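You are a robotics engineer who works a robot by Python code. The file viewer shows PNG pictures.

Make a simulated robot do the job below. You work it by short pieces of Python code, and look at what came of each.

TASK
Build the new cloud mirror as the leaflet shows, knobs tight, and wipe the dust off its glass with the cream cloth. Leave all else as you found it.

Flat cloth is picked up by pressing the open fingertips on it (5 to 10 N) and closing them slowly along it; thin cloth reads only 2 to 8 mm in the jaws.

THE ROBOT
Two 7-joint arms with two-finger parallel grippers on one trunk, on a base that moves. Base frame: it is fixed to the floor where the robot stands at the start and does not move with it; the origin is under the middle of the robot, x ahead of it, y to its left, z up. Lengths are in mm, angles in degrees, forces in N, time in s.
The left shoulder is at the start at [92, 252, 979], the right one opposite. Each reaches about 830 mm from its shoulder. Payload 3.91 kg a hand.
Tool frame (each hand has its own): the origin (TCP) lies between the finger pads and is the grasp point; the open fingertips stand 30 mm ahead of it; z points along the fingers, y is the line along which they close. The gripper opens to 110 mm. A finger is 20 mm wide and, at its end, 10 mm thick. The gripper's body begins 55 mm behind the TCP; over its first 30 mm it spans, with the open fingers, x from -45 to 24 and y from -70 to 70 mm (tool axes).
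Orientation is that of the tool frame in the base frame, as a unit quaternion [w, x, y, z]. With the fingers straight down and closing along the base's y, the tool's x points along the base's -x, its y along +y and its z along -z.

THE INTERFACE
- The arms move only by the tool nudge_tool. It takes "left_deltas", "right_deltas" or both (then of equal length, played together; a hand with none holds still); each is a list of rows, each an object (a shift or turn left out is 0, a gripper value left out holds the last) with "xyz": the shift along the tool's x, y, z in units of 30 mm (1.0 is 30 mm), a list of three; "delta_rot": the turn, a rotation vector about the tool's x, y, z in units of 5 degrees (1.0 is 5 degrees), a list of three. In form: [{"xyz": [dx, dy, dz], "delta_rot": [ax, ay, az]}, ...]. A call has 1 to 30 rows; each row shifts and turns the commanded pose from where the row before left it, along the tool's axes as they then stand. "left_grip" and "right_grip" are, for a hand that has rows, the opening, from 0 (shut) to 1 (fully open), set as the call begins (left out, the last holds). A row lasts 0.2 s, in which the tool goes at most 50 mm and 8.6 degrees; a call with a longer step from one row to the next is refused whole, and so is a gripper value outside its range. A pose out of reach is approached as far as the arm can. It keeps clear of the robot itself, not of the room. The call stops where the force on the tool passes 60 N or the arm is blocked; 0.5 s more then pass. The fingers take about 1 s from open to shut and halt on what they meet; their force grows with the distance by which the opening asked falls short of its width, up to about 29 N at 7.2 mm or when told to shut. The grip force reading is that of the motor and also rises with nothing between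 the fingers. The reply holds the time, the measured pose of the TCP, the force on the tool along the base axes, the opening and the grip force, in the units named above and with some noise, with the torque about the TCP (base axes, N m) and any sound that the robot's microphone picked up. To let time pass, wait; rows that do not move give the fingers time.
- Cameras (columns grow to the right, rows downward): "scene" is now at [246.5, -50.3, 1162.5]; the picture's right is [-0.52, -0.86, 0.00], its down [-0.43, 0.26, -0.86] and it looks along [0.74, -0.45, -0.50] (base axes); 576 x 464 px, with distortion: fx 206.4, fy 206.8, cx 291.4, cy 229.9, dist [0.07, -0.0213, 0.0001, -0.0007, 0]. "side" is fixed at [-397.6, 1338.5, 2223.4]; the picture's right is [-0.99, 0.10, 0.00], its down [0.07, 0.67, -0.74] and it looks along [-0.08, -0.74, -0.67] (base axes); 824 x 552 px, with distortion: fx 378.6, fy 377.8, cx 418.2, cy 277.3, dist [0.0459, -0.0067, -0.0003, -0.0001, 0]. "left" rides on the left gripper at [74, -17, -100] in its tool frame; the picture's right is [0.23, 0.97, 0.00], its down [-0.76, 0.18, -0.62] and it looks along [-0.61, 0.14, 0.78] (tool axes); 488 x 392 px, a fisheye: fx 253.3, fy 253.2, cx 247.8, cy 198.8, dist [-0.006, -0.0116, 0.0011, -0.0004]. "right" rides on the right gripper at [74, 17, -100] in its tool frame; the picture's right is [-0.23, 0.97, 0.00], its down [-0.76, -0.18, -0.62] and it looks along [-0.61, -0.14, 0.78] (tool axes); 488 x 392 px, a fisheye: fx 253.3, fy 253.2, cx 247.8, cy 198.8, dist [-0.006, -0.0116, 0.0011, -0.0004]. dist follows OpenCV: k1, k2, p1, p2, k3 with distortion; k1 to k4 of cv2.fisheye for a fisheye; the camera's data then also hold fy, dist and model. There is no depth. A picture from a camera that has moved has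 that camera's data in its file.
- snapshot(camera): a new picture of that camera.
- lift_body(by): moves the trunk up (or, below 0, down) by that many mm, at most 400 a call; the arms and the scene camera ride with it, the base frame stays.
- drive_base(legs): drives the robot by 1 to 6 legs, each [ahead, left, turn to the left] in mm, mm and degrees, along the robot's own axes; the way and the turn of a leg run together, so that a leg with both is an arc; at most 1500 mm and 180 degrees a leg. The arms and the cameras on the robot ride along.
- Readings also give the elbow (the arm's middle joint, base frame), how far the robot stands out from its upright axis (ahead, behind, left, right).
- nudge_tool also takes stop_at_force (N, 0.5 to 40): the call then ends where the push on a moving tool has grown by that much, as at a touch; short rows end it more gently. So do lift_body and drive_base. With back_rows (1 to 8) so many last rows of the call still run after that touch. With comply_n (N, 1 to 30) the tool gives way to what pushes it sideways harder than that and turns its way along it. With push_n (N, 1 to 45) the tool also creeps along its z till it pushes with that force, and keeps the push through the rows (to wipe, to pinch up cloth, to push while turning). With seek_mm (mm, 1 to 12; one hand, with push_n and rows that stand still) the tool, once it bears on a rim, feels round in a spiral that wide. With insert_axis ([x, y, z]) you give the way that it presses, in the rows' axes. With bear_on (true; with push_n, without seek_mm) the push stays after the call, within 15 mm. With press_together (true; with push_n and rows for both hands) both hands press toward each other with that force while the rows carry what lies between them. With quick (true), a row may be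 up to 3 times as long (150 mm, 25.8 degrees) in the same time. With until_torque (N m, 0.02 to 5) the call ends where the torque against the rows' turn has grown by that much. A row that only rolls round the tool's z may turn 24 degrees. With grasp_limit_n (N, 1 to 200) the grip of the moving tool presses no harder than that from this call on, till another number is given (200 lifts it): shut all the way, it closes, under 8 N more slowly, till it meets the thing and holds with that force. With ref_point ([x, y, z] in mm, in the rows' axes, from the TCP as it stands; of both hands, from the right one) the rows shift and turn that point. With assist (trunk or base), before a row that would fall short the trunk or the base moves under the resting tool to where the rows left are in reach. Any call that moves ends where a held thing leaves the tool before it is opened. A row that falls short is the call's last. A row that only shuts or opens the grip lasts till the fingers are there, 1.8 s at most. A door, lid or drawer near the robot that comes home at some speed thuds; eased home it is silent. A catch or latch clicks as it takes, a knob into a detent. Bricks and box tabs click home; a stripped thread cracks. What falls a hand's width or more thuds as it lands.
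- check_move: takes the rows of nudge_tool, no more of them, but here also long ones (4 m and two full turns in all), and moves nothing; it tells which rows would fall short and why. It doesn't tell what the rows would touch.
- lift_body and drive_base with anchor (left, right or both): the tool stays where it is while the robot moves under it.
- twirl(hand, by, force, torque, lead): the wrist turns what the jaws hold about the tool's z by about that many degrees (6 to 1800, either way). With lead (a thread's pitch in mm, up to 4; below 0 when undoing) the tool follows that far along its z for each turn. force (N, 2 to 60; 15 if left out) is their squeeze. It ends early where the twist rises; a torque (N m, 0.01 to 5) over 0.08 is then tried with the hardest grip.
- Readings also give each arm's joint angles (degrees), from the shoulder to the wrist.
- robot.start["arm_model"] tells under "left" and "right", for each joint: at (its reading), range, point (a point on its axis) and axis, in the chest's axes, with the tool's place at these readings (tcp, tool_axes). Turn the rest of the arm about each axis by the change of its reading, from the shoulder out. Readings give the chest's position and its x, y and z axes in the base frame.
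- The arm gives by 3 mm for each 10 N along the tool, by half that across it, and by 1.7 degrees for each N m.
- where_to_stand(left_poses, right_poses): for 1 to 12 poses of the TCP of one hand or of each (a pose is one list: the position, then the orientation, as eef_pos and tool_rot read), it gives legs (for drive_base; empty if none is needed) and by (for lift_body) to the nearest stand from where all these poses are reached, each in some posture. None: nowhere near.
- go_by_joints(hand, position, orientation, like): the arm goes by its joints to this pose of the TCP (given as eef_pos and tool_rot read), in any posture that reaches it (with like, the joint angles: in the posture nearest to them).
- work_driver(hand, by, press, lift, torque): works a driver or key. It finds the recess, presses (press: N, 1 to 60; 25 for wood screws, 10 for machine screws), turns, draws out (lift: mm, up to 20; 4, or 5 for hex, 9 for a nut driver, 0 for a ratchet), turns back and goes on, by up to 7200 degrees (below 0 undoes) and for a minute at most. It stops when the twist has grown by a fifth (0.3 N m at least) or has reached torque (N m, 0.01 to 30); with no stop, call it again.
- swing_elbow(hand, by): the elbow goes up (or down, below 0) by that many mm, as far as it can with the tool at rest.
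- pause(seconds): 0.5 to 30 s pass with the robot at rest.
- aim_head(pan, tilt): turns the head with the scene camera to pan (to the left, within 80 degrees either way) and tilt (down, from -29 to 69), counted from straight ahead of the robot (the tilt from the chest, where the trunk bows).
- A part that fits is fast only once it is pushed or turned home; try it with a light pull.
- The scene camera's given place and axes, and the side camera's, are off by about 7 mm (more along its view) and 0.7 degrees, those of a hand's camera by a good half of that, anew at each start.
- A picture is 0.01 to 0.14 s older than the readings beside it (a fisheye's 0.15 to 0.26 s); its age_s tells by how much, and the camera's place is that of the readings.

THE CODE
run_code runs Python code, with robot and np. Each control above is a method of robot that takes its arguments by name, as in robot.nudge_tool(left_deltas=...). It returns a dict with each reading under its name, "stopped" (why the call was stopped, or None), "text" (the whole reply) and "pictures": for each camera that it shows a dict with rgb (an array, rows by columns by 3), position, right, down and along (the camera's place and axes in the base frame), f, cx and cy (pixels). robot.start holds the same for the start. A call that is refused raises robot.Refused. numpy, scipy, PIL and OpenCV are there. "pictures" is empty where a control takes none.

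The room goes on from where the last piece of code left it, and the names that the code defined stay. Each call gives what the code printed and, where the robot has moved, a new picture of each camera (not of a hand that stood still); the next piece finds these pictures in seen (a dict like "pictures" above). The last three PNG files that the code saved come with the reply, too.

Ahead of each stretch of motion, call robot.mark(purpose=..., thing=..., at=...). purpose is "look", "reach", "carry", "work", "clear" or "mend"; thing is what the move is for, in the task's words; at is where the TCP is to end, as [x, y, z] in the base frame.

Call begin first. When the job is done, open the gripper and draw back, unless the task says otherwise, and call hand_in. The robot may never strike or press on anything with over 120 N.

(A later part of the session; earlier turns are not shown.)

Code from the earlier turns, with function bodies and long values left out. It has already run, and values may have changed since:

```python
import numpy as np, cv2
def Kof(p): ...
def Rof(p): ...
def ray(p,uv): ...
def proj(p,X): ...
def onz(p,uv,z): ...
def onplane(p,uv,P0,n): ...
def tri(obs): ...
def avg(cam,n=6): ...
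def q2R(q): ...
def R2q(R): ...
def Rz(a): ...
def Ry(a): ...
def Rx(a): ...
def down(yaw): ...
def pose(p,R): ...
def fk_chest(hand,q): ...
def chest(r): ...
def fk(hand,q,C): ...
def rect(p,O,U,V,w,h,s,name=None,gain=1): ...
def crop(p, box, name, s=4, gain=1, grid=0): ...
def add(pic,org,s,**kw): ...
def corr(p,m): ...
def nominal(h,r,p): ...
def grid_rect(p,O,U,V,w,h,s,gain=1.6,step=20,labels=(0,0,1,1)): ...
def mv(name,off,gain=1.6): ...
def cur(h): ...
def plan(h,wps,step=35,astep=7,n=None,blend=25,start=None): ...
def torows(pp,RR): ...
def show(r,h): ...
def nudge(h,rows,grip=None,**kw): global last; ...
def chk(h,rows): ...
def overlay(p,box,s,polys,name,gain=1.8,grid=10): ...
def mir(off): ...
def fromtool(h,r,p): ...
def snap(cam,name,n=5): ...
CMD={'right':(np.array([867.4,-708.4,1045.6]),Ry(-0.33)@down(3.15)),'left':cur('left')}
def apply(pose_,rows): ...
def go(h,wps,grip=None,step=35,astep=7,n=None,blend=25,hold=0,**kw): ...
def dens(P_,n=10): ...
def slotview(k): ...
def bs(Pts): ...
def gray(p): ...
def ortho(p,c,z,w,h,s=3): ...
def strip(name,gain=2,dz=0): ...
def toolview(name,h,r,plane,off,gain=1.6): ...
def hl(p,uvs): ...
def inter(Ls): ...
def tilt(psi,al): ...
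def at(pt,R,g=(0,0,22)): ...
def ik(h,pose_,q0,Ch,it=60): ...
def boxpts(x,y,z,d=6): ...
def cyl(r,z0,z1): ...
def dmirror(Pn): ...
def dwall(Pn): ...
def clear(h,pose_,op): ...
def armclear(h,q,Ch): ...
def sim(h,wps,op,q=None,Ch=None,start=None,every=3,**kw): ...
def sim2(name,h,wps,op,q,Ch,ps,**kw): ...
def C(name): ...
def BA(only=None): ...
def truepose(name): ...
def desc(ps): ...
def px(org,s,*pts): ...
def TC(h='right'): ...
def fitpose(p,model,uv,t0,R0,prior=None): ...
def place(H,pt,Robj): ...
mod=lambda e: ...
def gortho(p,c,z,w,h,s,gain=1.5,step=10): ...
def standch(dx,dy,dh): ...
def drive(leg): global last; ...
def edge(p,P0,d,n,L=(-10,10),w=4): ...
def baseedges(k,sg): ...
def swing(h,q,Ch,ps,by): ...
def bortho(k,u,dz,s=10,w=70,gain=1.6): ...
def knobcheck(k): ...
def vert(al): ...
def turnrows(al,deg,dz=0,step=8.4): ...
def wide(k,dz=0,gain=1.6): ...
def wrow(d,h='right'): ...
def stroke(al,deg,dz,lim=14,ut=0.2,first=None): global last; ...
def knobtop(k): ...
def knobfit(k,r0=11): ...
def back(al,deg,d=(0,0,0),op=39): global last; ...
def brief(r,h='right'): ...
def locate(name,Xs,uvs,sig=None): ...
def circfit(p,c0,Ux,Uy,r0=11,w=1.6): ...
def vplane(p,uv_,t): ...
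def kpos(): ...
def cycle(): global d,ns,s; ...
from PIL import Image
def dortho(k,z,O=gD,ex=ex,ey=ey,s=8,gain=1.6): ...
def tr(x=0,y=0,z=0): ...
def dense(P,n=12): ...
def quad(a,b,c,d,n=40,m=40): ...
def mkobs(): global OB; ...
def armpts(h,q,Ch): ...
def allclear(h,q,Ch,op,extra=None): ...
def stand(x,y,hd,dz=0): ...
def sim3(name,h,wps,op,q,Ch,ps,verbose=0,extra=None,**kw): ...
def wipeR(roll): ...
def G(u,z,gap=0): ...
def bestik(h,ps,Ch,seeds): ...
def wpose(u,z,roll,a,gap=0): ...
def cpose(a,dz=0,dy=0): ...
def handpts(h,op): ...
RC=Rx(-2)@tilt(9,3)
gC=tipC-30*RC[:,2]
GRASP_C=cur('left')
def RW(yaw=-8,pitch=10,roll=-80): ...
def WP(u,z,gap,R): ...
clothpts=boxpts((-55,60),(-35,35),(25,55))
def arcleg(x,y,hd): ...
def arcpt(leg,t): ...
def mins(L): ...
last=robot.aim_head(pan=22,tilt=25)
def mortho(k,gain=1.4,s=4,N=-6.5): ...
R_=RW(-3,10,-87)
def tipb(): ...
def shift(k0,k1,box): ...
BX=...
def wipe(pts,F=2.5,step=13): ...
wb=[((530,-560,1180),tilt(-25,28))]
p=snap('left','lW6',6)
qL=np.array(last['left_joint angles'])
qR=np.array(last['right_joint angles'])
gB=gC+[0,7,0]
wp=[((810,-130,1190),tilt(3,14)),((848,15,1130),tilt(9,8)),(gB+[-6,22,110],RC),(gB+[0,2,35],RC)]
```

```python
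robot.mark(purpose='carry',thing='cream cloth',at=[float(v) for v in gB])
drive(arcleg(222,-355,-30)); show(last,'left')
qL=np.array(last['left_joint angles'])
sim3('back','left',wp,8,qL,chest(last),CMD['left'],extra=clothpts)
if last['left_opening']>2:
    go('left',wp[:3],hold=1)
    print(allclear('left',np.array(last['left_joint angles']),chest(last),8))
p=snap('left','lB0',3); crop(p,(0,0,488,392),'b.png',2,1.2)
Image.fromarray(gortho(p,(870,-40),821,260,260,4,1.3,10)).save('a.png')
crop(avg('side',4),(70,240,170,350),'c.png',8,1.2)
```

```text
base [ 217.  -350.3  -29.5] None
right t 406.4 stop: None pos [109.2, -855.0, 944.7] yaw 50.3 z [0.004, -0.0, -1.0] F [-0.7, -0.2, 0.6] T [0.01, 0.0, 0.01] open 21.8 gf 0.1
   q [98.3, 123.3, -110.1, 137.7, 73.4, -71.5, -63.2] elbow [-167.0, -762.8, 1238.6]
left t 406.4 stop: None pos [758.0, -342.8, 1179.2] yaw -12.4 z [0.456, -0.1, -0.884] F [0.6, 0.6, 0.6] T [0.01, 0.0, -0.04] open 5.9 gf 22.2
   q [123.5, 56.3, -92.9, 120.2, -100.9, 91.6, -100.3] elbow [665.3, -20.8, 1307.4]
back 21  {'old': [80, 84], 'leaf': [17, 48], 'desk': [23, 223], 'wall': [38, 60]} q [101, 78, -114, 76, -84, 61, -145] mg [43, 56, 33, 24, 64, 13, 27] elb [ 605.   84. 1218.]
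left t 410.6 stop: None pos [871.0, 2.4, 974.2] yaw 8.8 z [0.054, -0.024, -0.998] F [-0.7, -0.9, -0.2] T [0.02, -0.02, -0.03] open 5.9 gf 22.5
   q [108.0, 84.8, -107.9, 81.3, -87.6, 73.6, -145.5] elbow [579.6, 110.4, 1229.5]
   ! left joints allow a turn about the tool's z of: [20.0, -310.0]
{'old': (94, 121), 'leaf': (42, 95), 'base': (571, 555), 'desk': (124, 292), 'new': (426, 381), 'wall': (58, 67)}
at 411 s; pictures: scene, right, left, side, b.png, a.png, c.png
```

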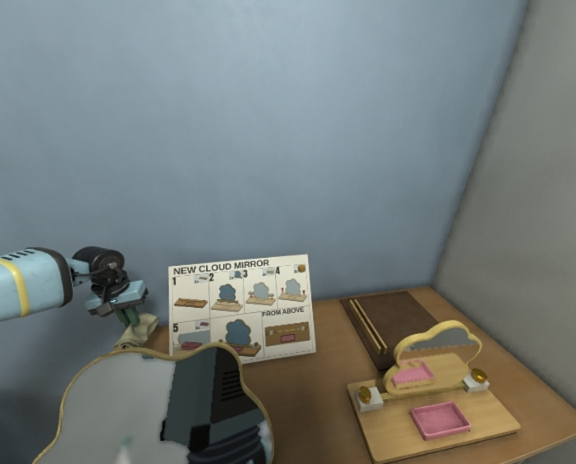

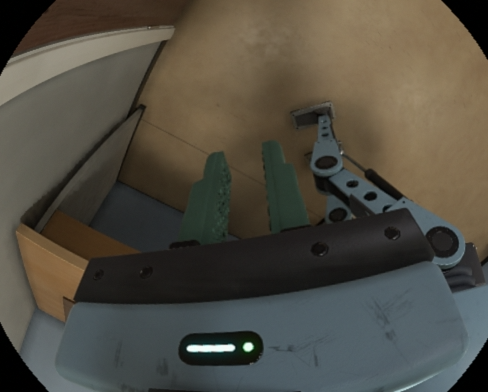

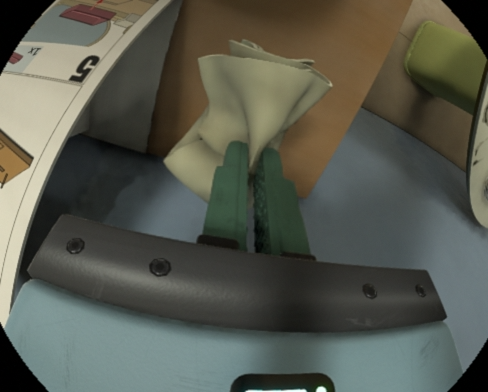

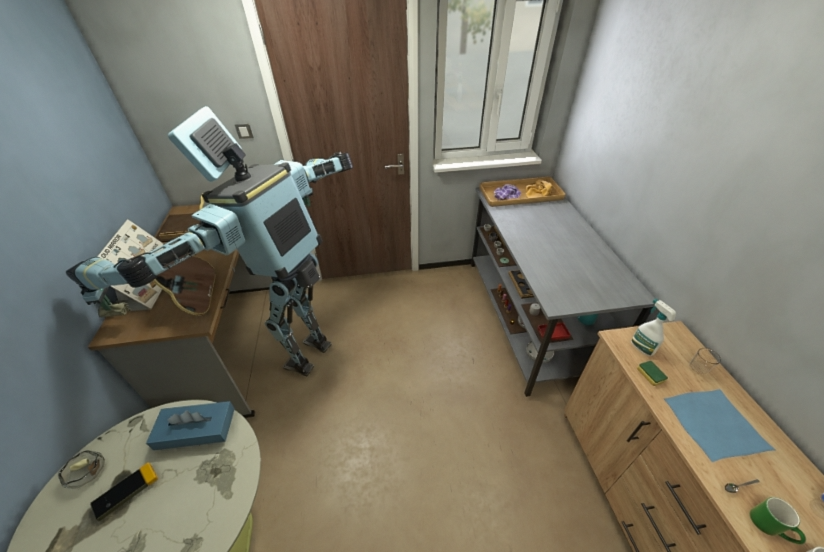

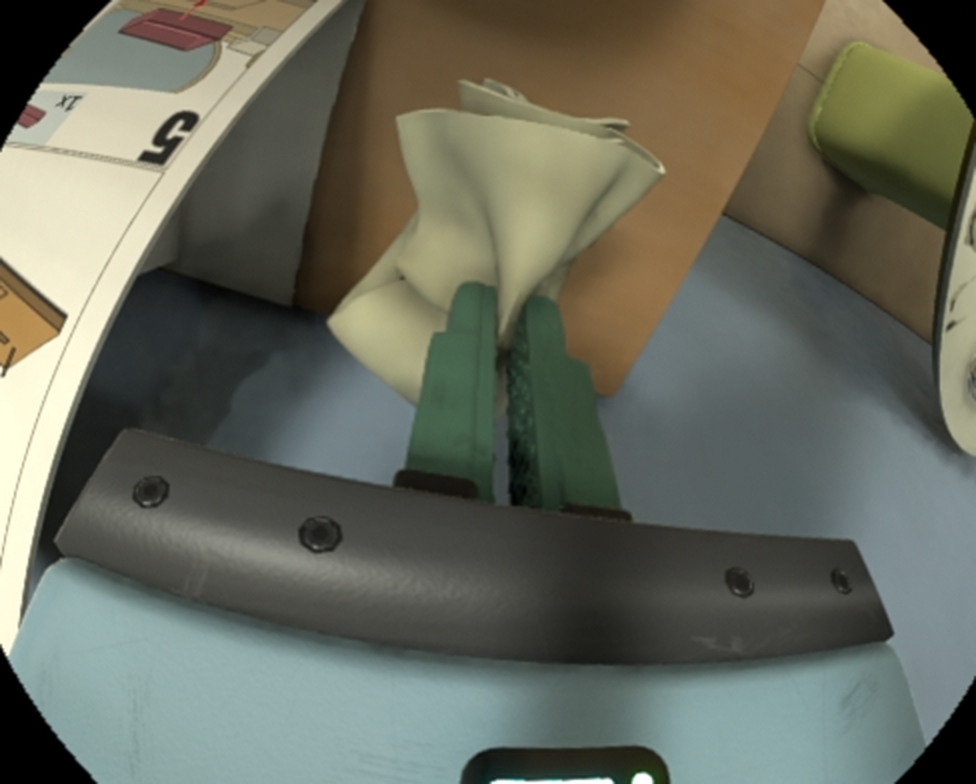

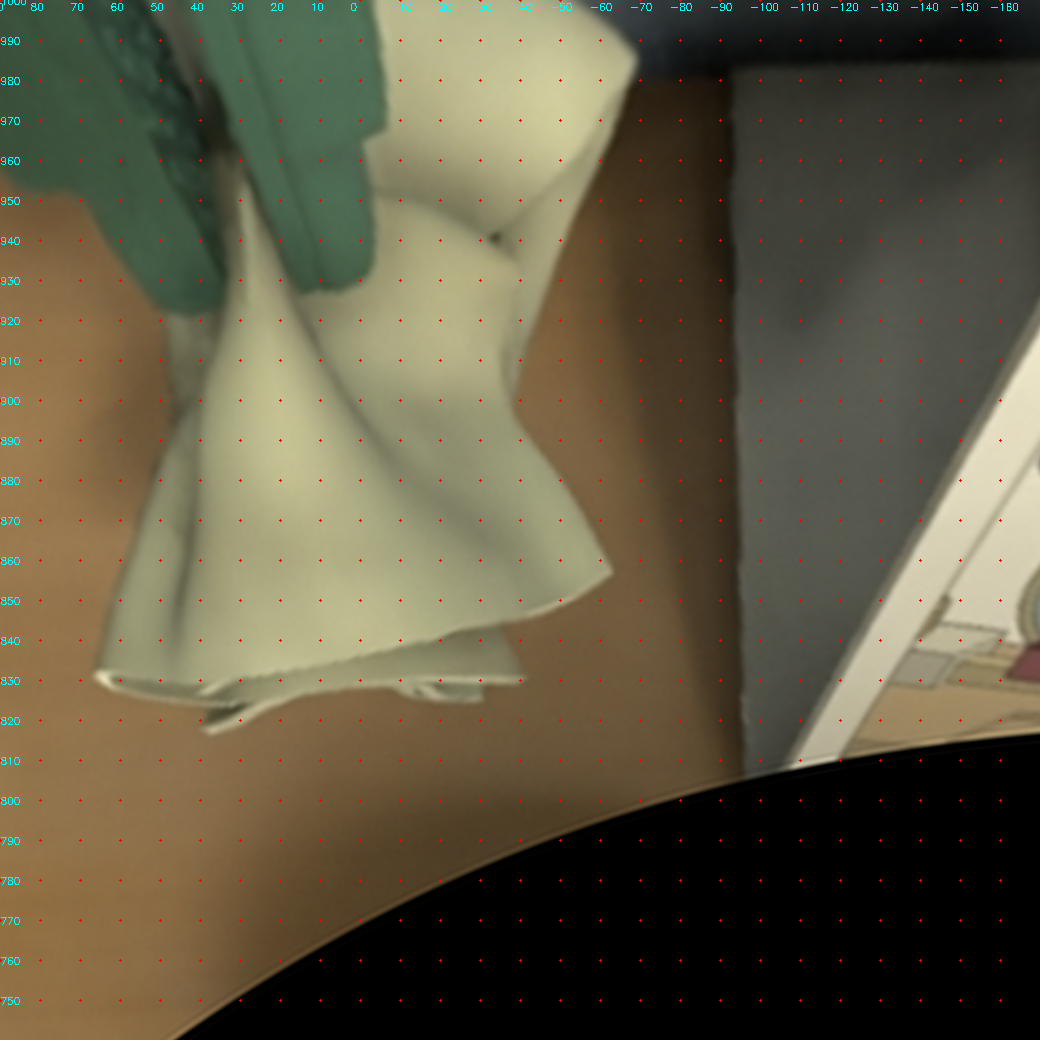

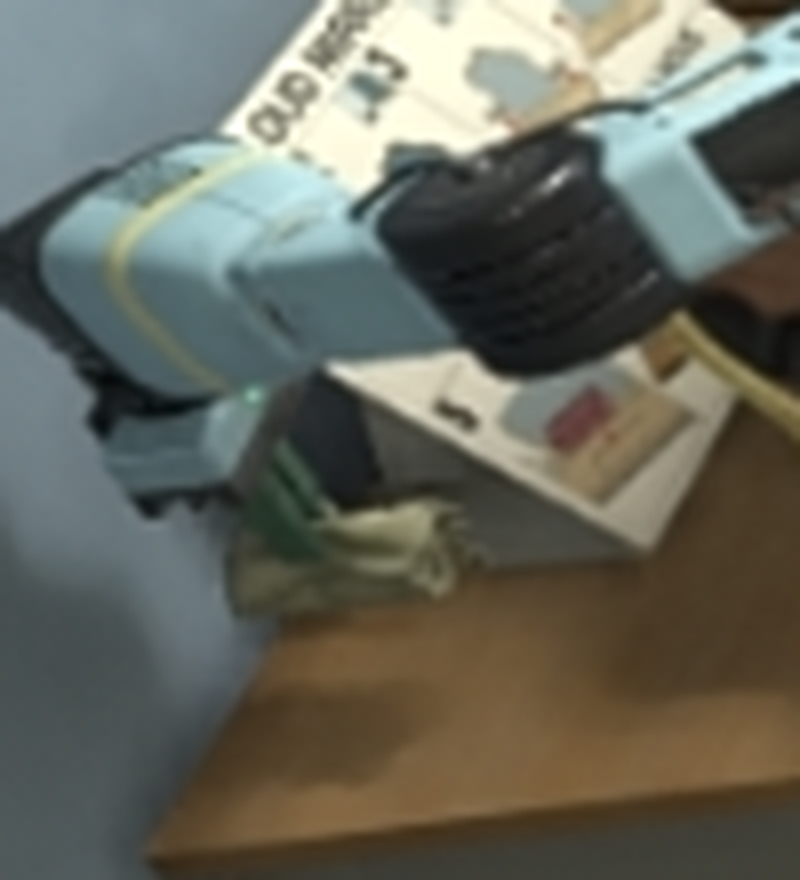

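```python
go('left',[(gB+[0,0,28],RC)],step=25)
go('left',[(gB+[0,-1,-7],RC)],step=5,blend=1,stop_at_force=3)
print('tip',cur('left')[0]+30*cur('left')[1][:,2],allclear('left',np.array(last['left_joint angles']),chest(last),8))
if cur('left')[0][2]<880:
    robot.mark(purpose='clear',thing='cream cloth',at=[845,15,1130])
    nudge('left',[{}],grip=44)
    CMD['left']=cur('left')
p=snap('left','lB1',3); crop(p,(0,0,488,392),'b.png',2,1.2)
```

```text
left t 412.2 stop: None pos [878.8, -19.3, 893.9] yaw 8.8 z [0.054, -0.024, -0.998] F [0.2, 0.4, 0.1] T [0.04, 0.0, -0.06] open 5.9 gf 22.0
   q [97.4, 77.3, -110.7, 75.4, -84.3, 60.7, -144.7] elbow [606.3, 80.6, 1216.3]
   ! left joints allow a turn about the tool's z of: [20.0, -310.0]
left t 414.4 stop: stopped in row 8 (left hand): the force on the tool changed by as much as was asked; the commanded pose now lies on the row's line, as far along as the tool got pos [879.9, -20.2, 866.9] yaw 8.8 z [0.056, -0.024, -0.998] F [0.0, -0.3, 0.9] T [-0.01, -0.01, -0.02] open 5.9 gf 21.9
   q [93.5, 75.2, -111.0, 72.6, -82.8, 56.8, -145.6] elbow [614.4, 72.0, 1204.2]
   ! left joints allow a turn about the tool's z of: [20.0, -320.0]
   ! stopped in row 8 (left hand): the force on the tool changed by as much as was asked; the commanded pose now lies on the row's line, as far along as the tool got
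tip [881.6 -20.9 837. ] {'old': (114, 67), 'leaf': (15, 38), 'base': (523, 555), 'desk': (18, 190), 'new': (401, 366), 'wall': (51, 60)}
left t 415.1 stop: None pos [879.6, -20.0, 866.9] yaw 8.8 z [0.056, -0.024, -0.998] F [-0.4, -1.3, 0.6] T [-0.01, 0.01, 0.02] open 44.1 gf 0.2
   q [93.5, 75.3, -111.0, 72.7, -82.8, 56.8, -145.6] elbow [615.4, 72.2, 1206.9]
   ! left joints allow a turn about the tool's z of: [20.0, -320.0]
at 415 s; pictures: scene, left, side, b.png
```

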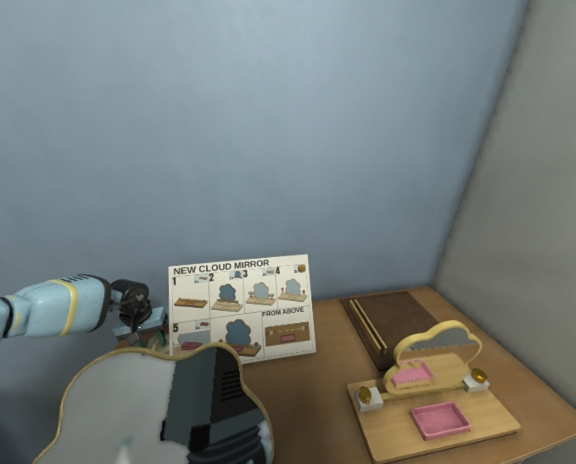

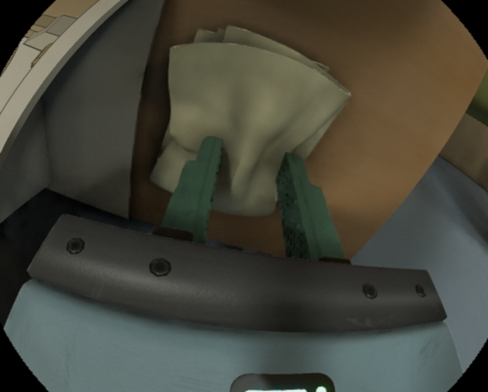

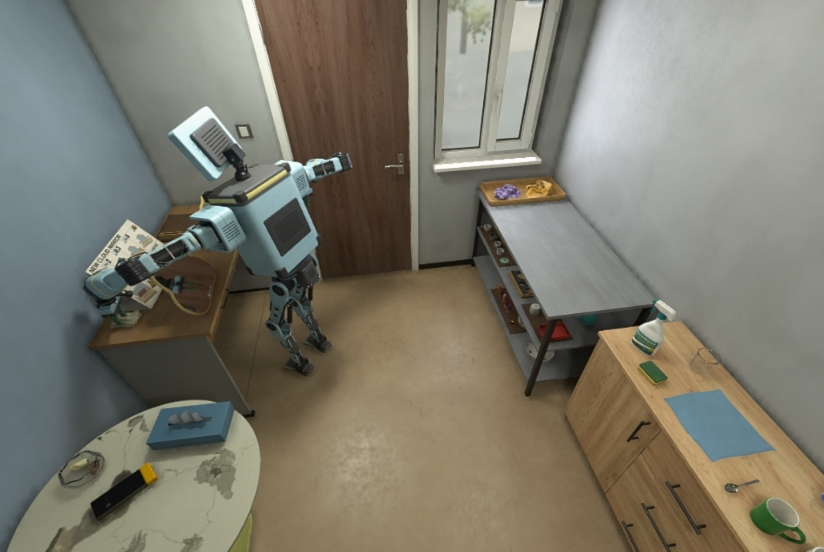

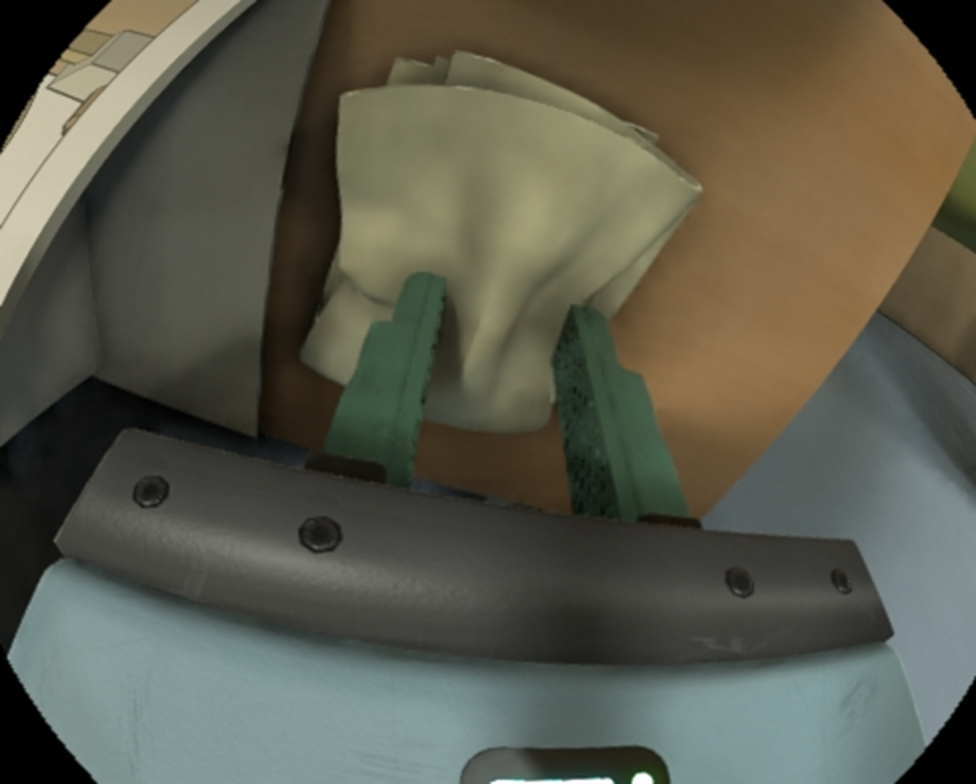

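```python
we=[(CMD['left'][0]+[0,3,25],None),(gB+[-6,22,100],RC),((830,25,1130),tilt(9,3))]
qL=np.array(last['left_joint angles'])
sim3('out','left',we,76,qL,chest(last),CMD['left'])
rows=plan('left',we,step=30,blend=12,start=CMD['left']); print(chk('left',rows))
robot.mark(purpose='clear',thing='cream cloth',at=[830,25,1130])
last=robot.nudge_tool(left_deltas=rows,right_deltas=[{}]*len(rows),left_grip=76/110,right_grip=76/110); show(last,'left'); show(last,'right')
p=snap('left','lE',8)
Image.fromarray(np.hstack([gortho(C('lC1'),(870,-40),832,200,200,3,1.3,20),gortho(p,(870,-40),832,200,200,3,1.3,20)])).save('b.png')
p=snap('scene','sE',10); crop(p,(320,270,540,464),'a.png',5,1.3)
s0=robot.start['pictures']['side']; s1=avg('side',6)
Image.fromarray(np.hstack([crop(s0,(70,180,260,360),None,4,1.2),crop(s1,(70,180,260,360),None,4,1.2)])).save('c.png')
```

```text
out 9  {'old': [93, 76], 'leaf': [17, 44], 'desk': [36, 209], 'wall': [51, 60]} q [121, 92, -92, 90, -92, 103, -144] mg [49, 55, 37, 54, 72, 12, 27] elb [ 544.  135. 1240.]
every row is in reach
left t 417.6 stop: None pos [830.0, 23.8, 1131.3] yaw 9.3 z [0.046, -0.0, -0.999] F [0.0, 1.2, -0.5] T [0.06, 0.01, -0.02] open 76.1 gf 0.0
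   q [113.9, 92.0, -85.5, 90.1, -91.6, 102.7, -143.6] elbow [543.7, 135.2, 1242.9]
   ! left joints allow a turn about the tool's z of: [20.0, -310.0]
   ! right joints allow a turn about the tool's z of: [250.0, -110.0]
right t 417.6 stop: None pos [109.1, -855.1, 944.7] yaw 50.3 z [0.004, -0.0, -1.0] F [-0.8, -0.5, 0.0] T [-0.01, -0.01, -0.01] open 76.2 gf 0.0
   q [98.3, 123.2, -110.2, 137.7, 73.3, -71.4, -63.1] elbow [-167.0, -762.8, 1238.6]
   ! left joints allow a turn about the tool's z of: [20.0, -310.0]
   ! right joints allow a turn about the tool's z of: [250.0, -110.0]
at 418 s; pictures: scene, right, left, side, b.png, a.png, c.png
```

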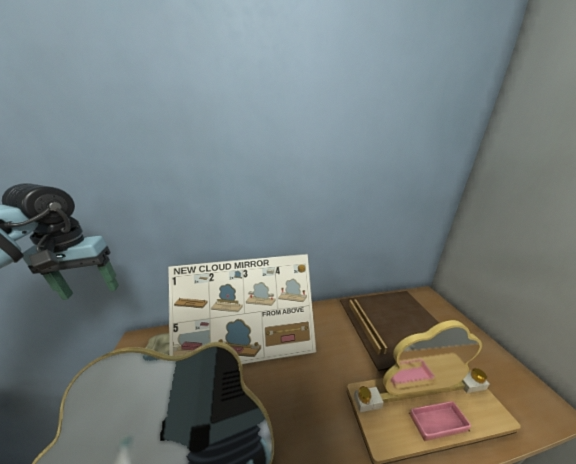

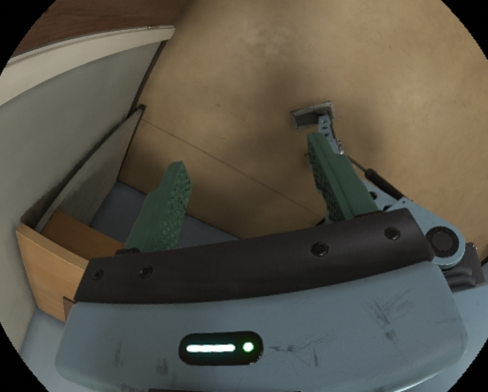

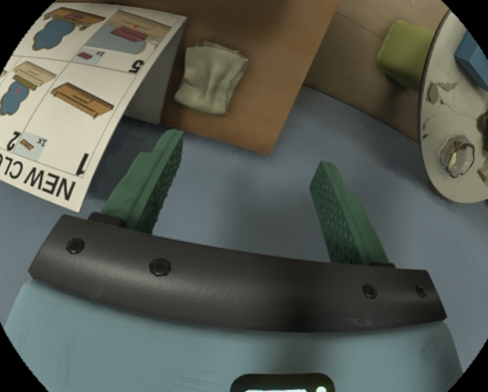

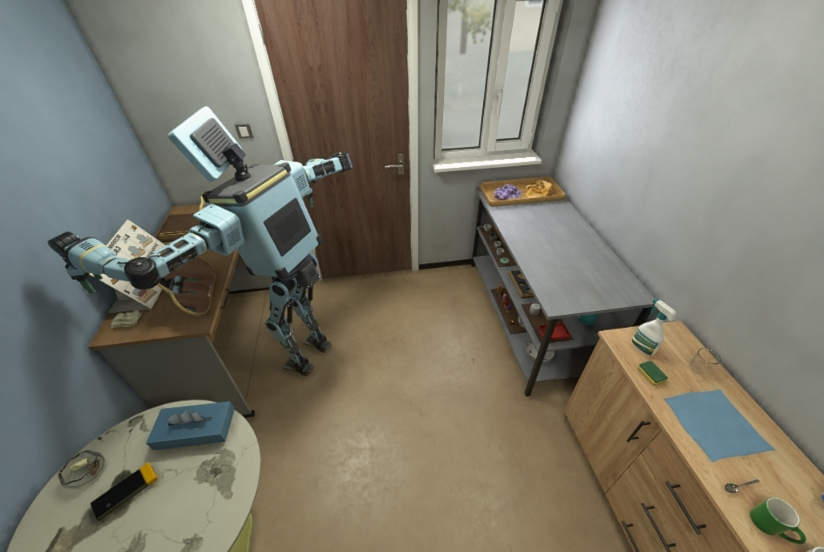

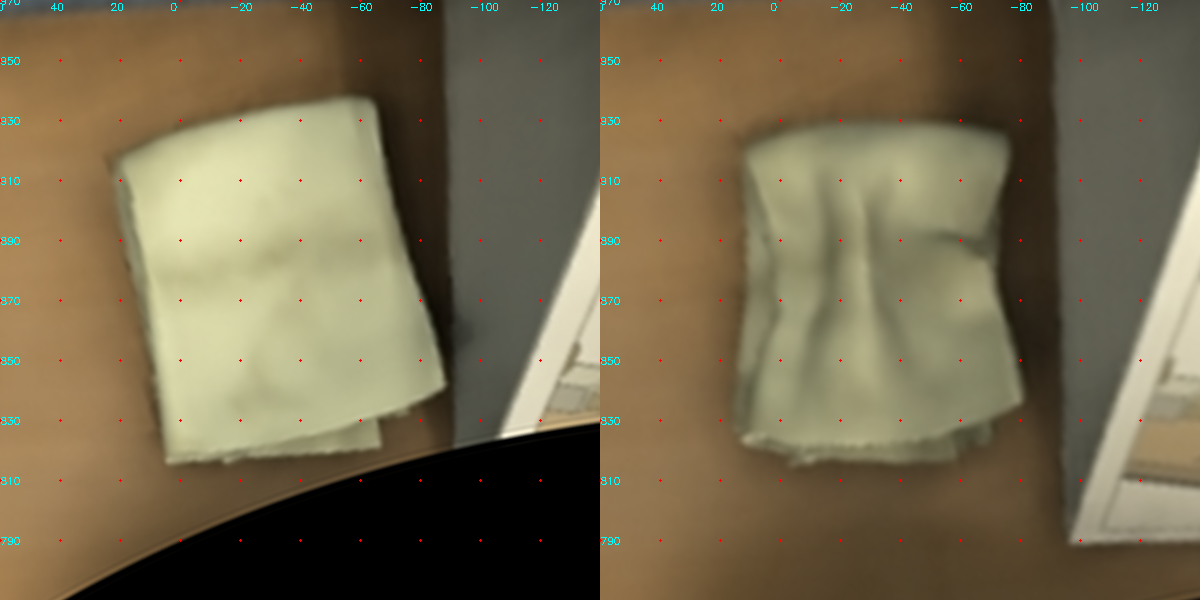

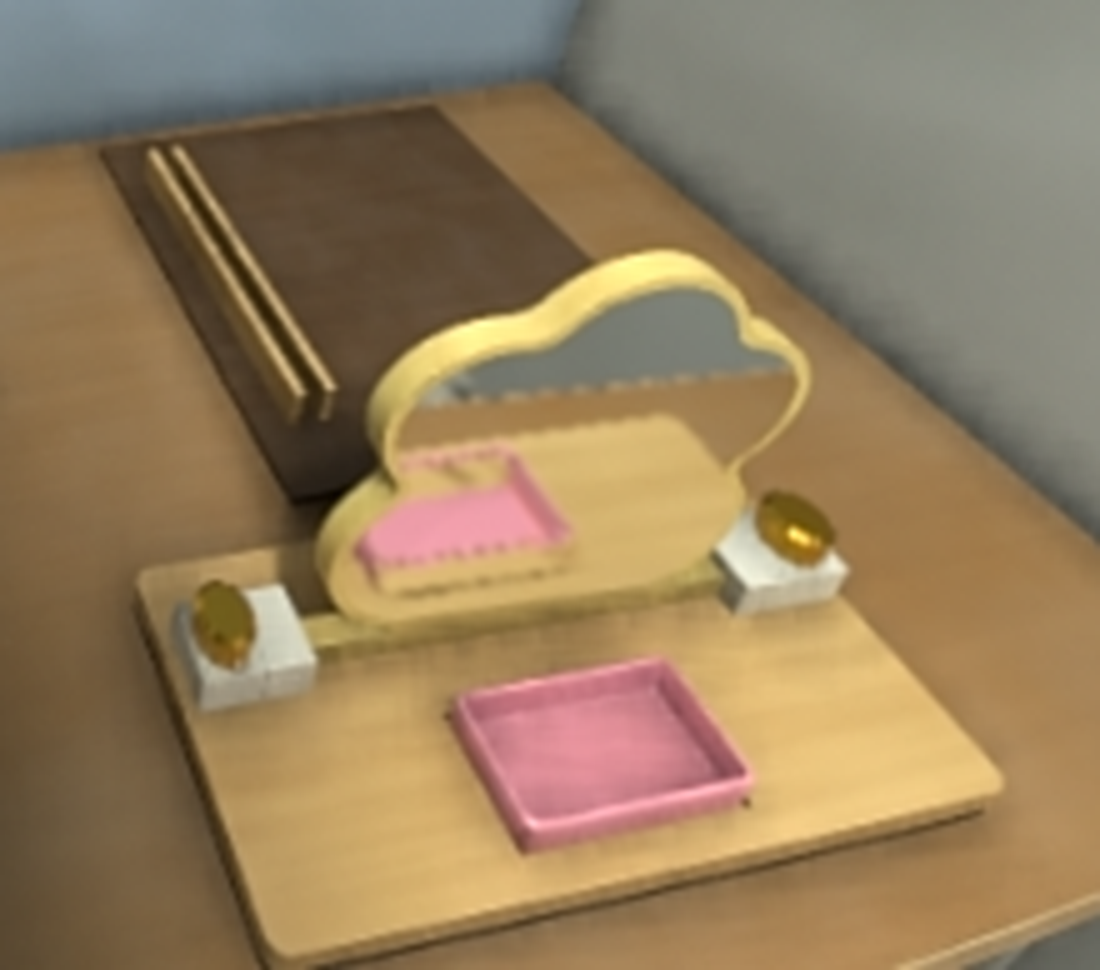

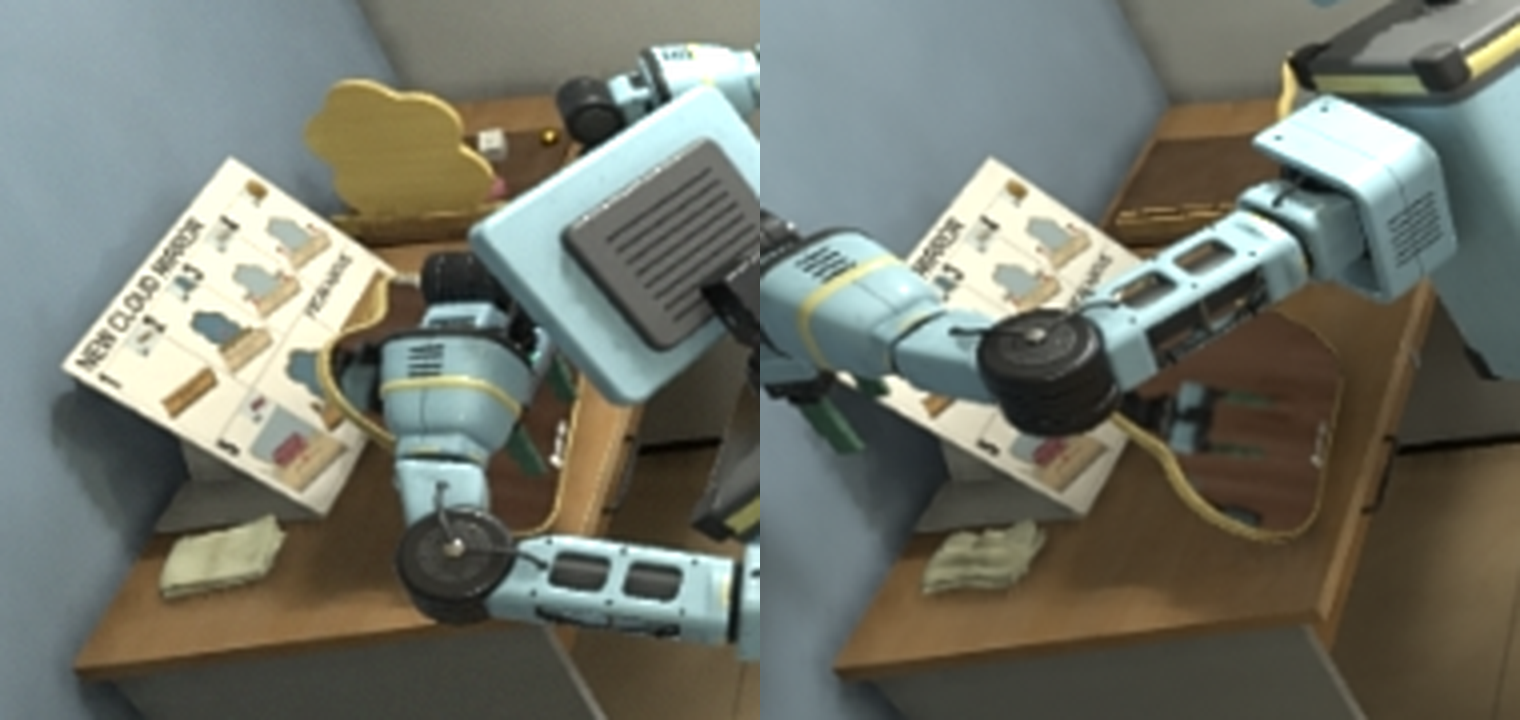

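Request:
hand_in()

```text
Handed in.
```

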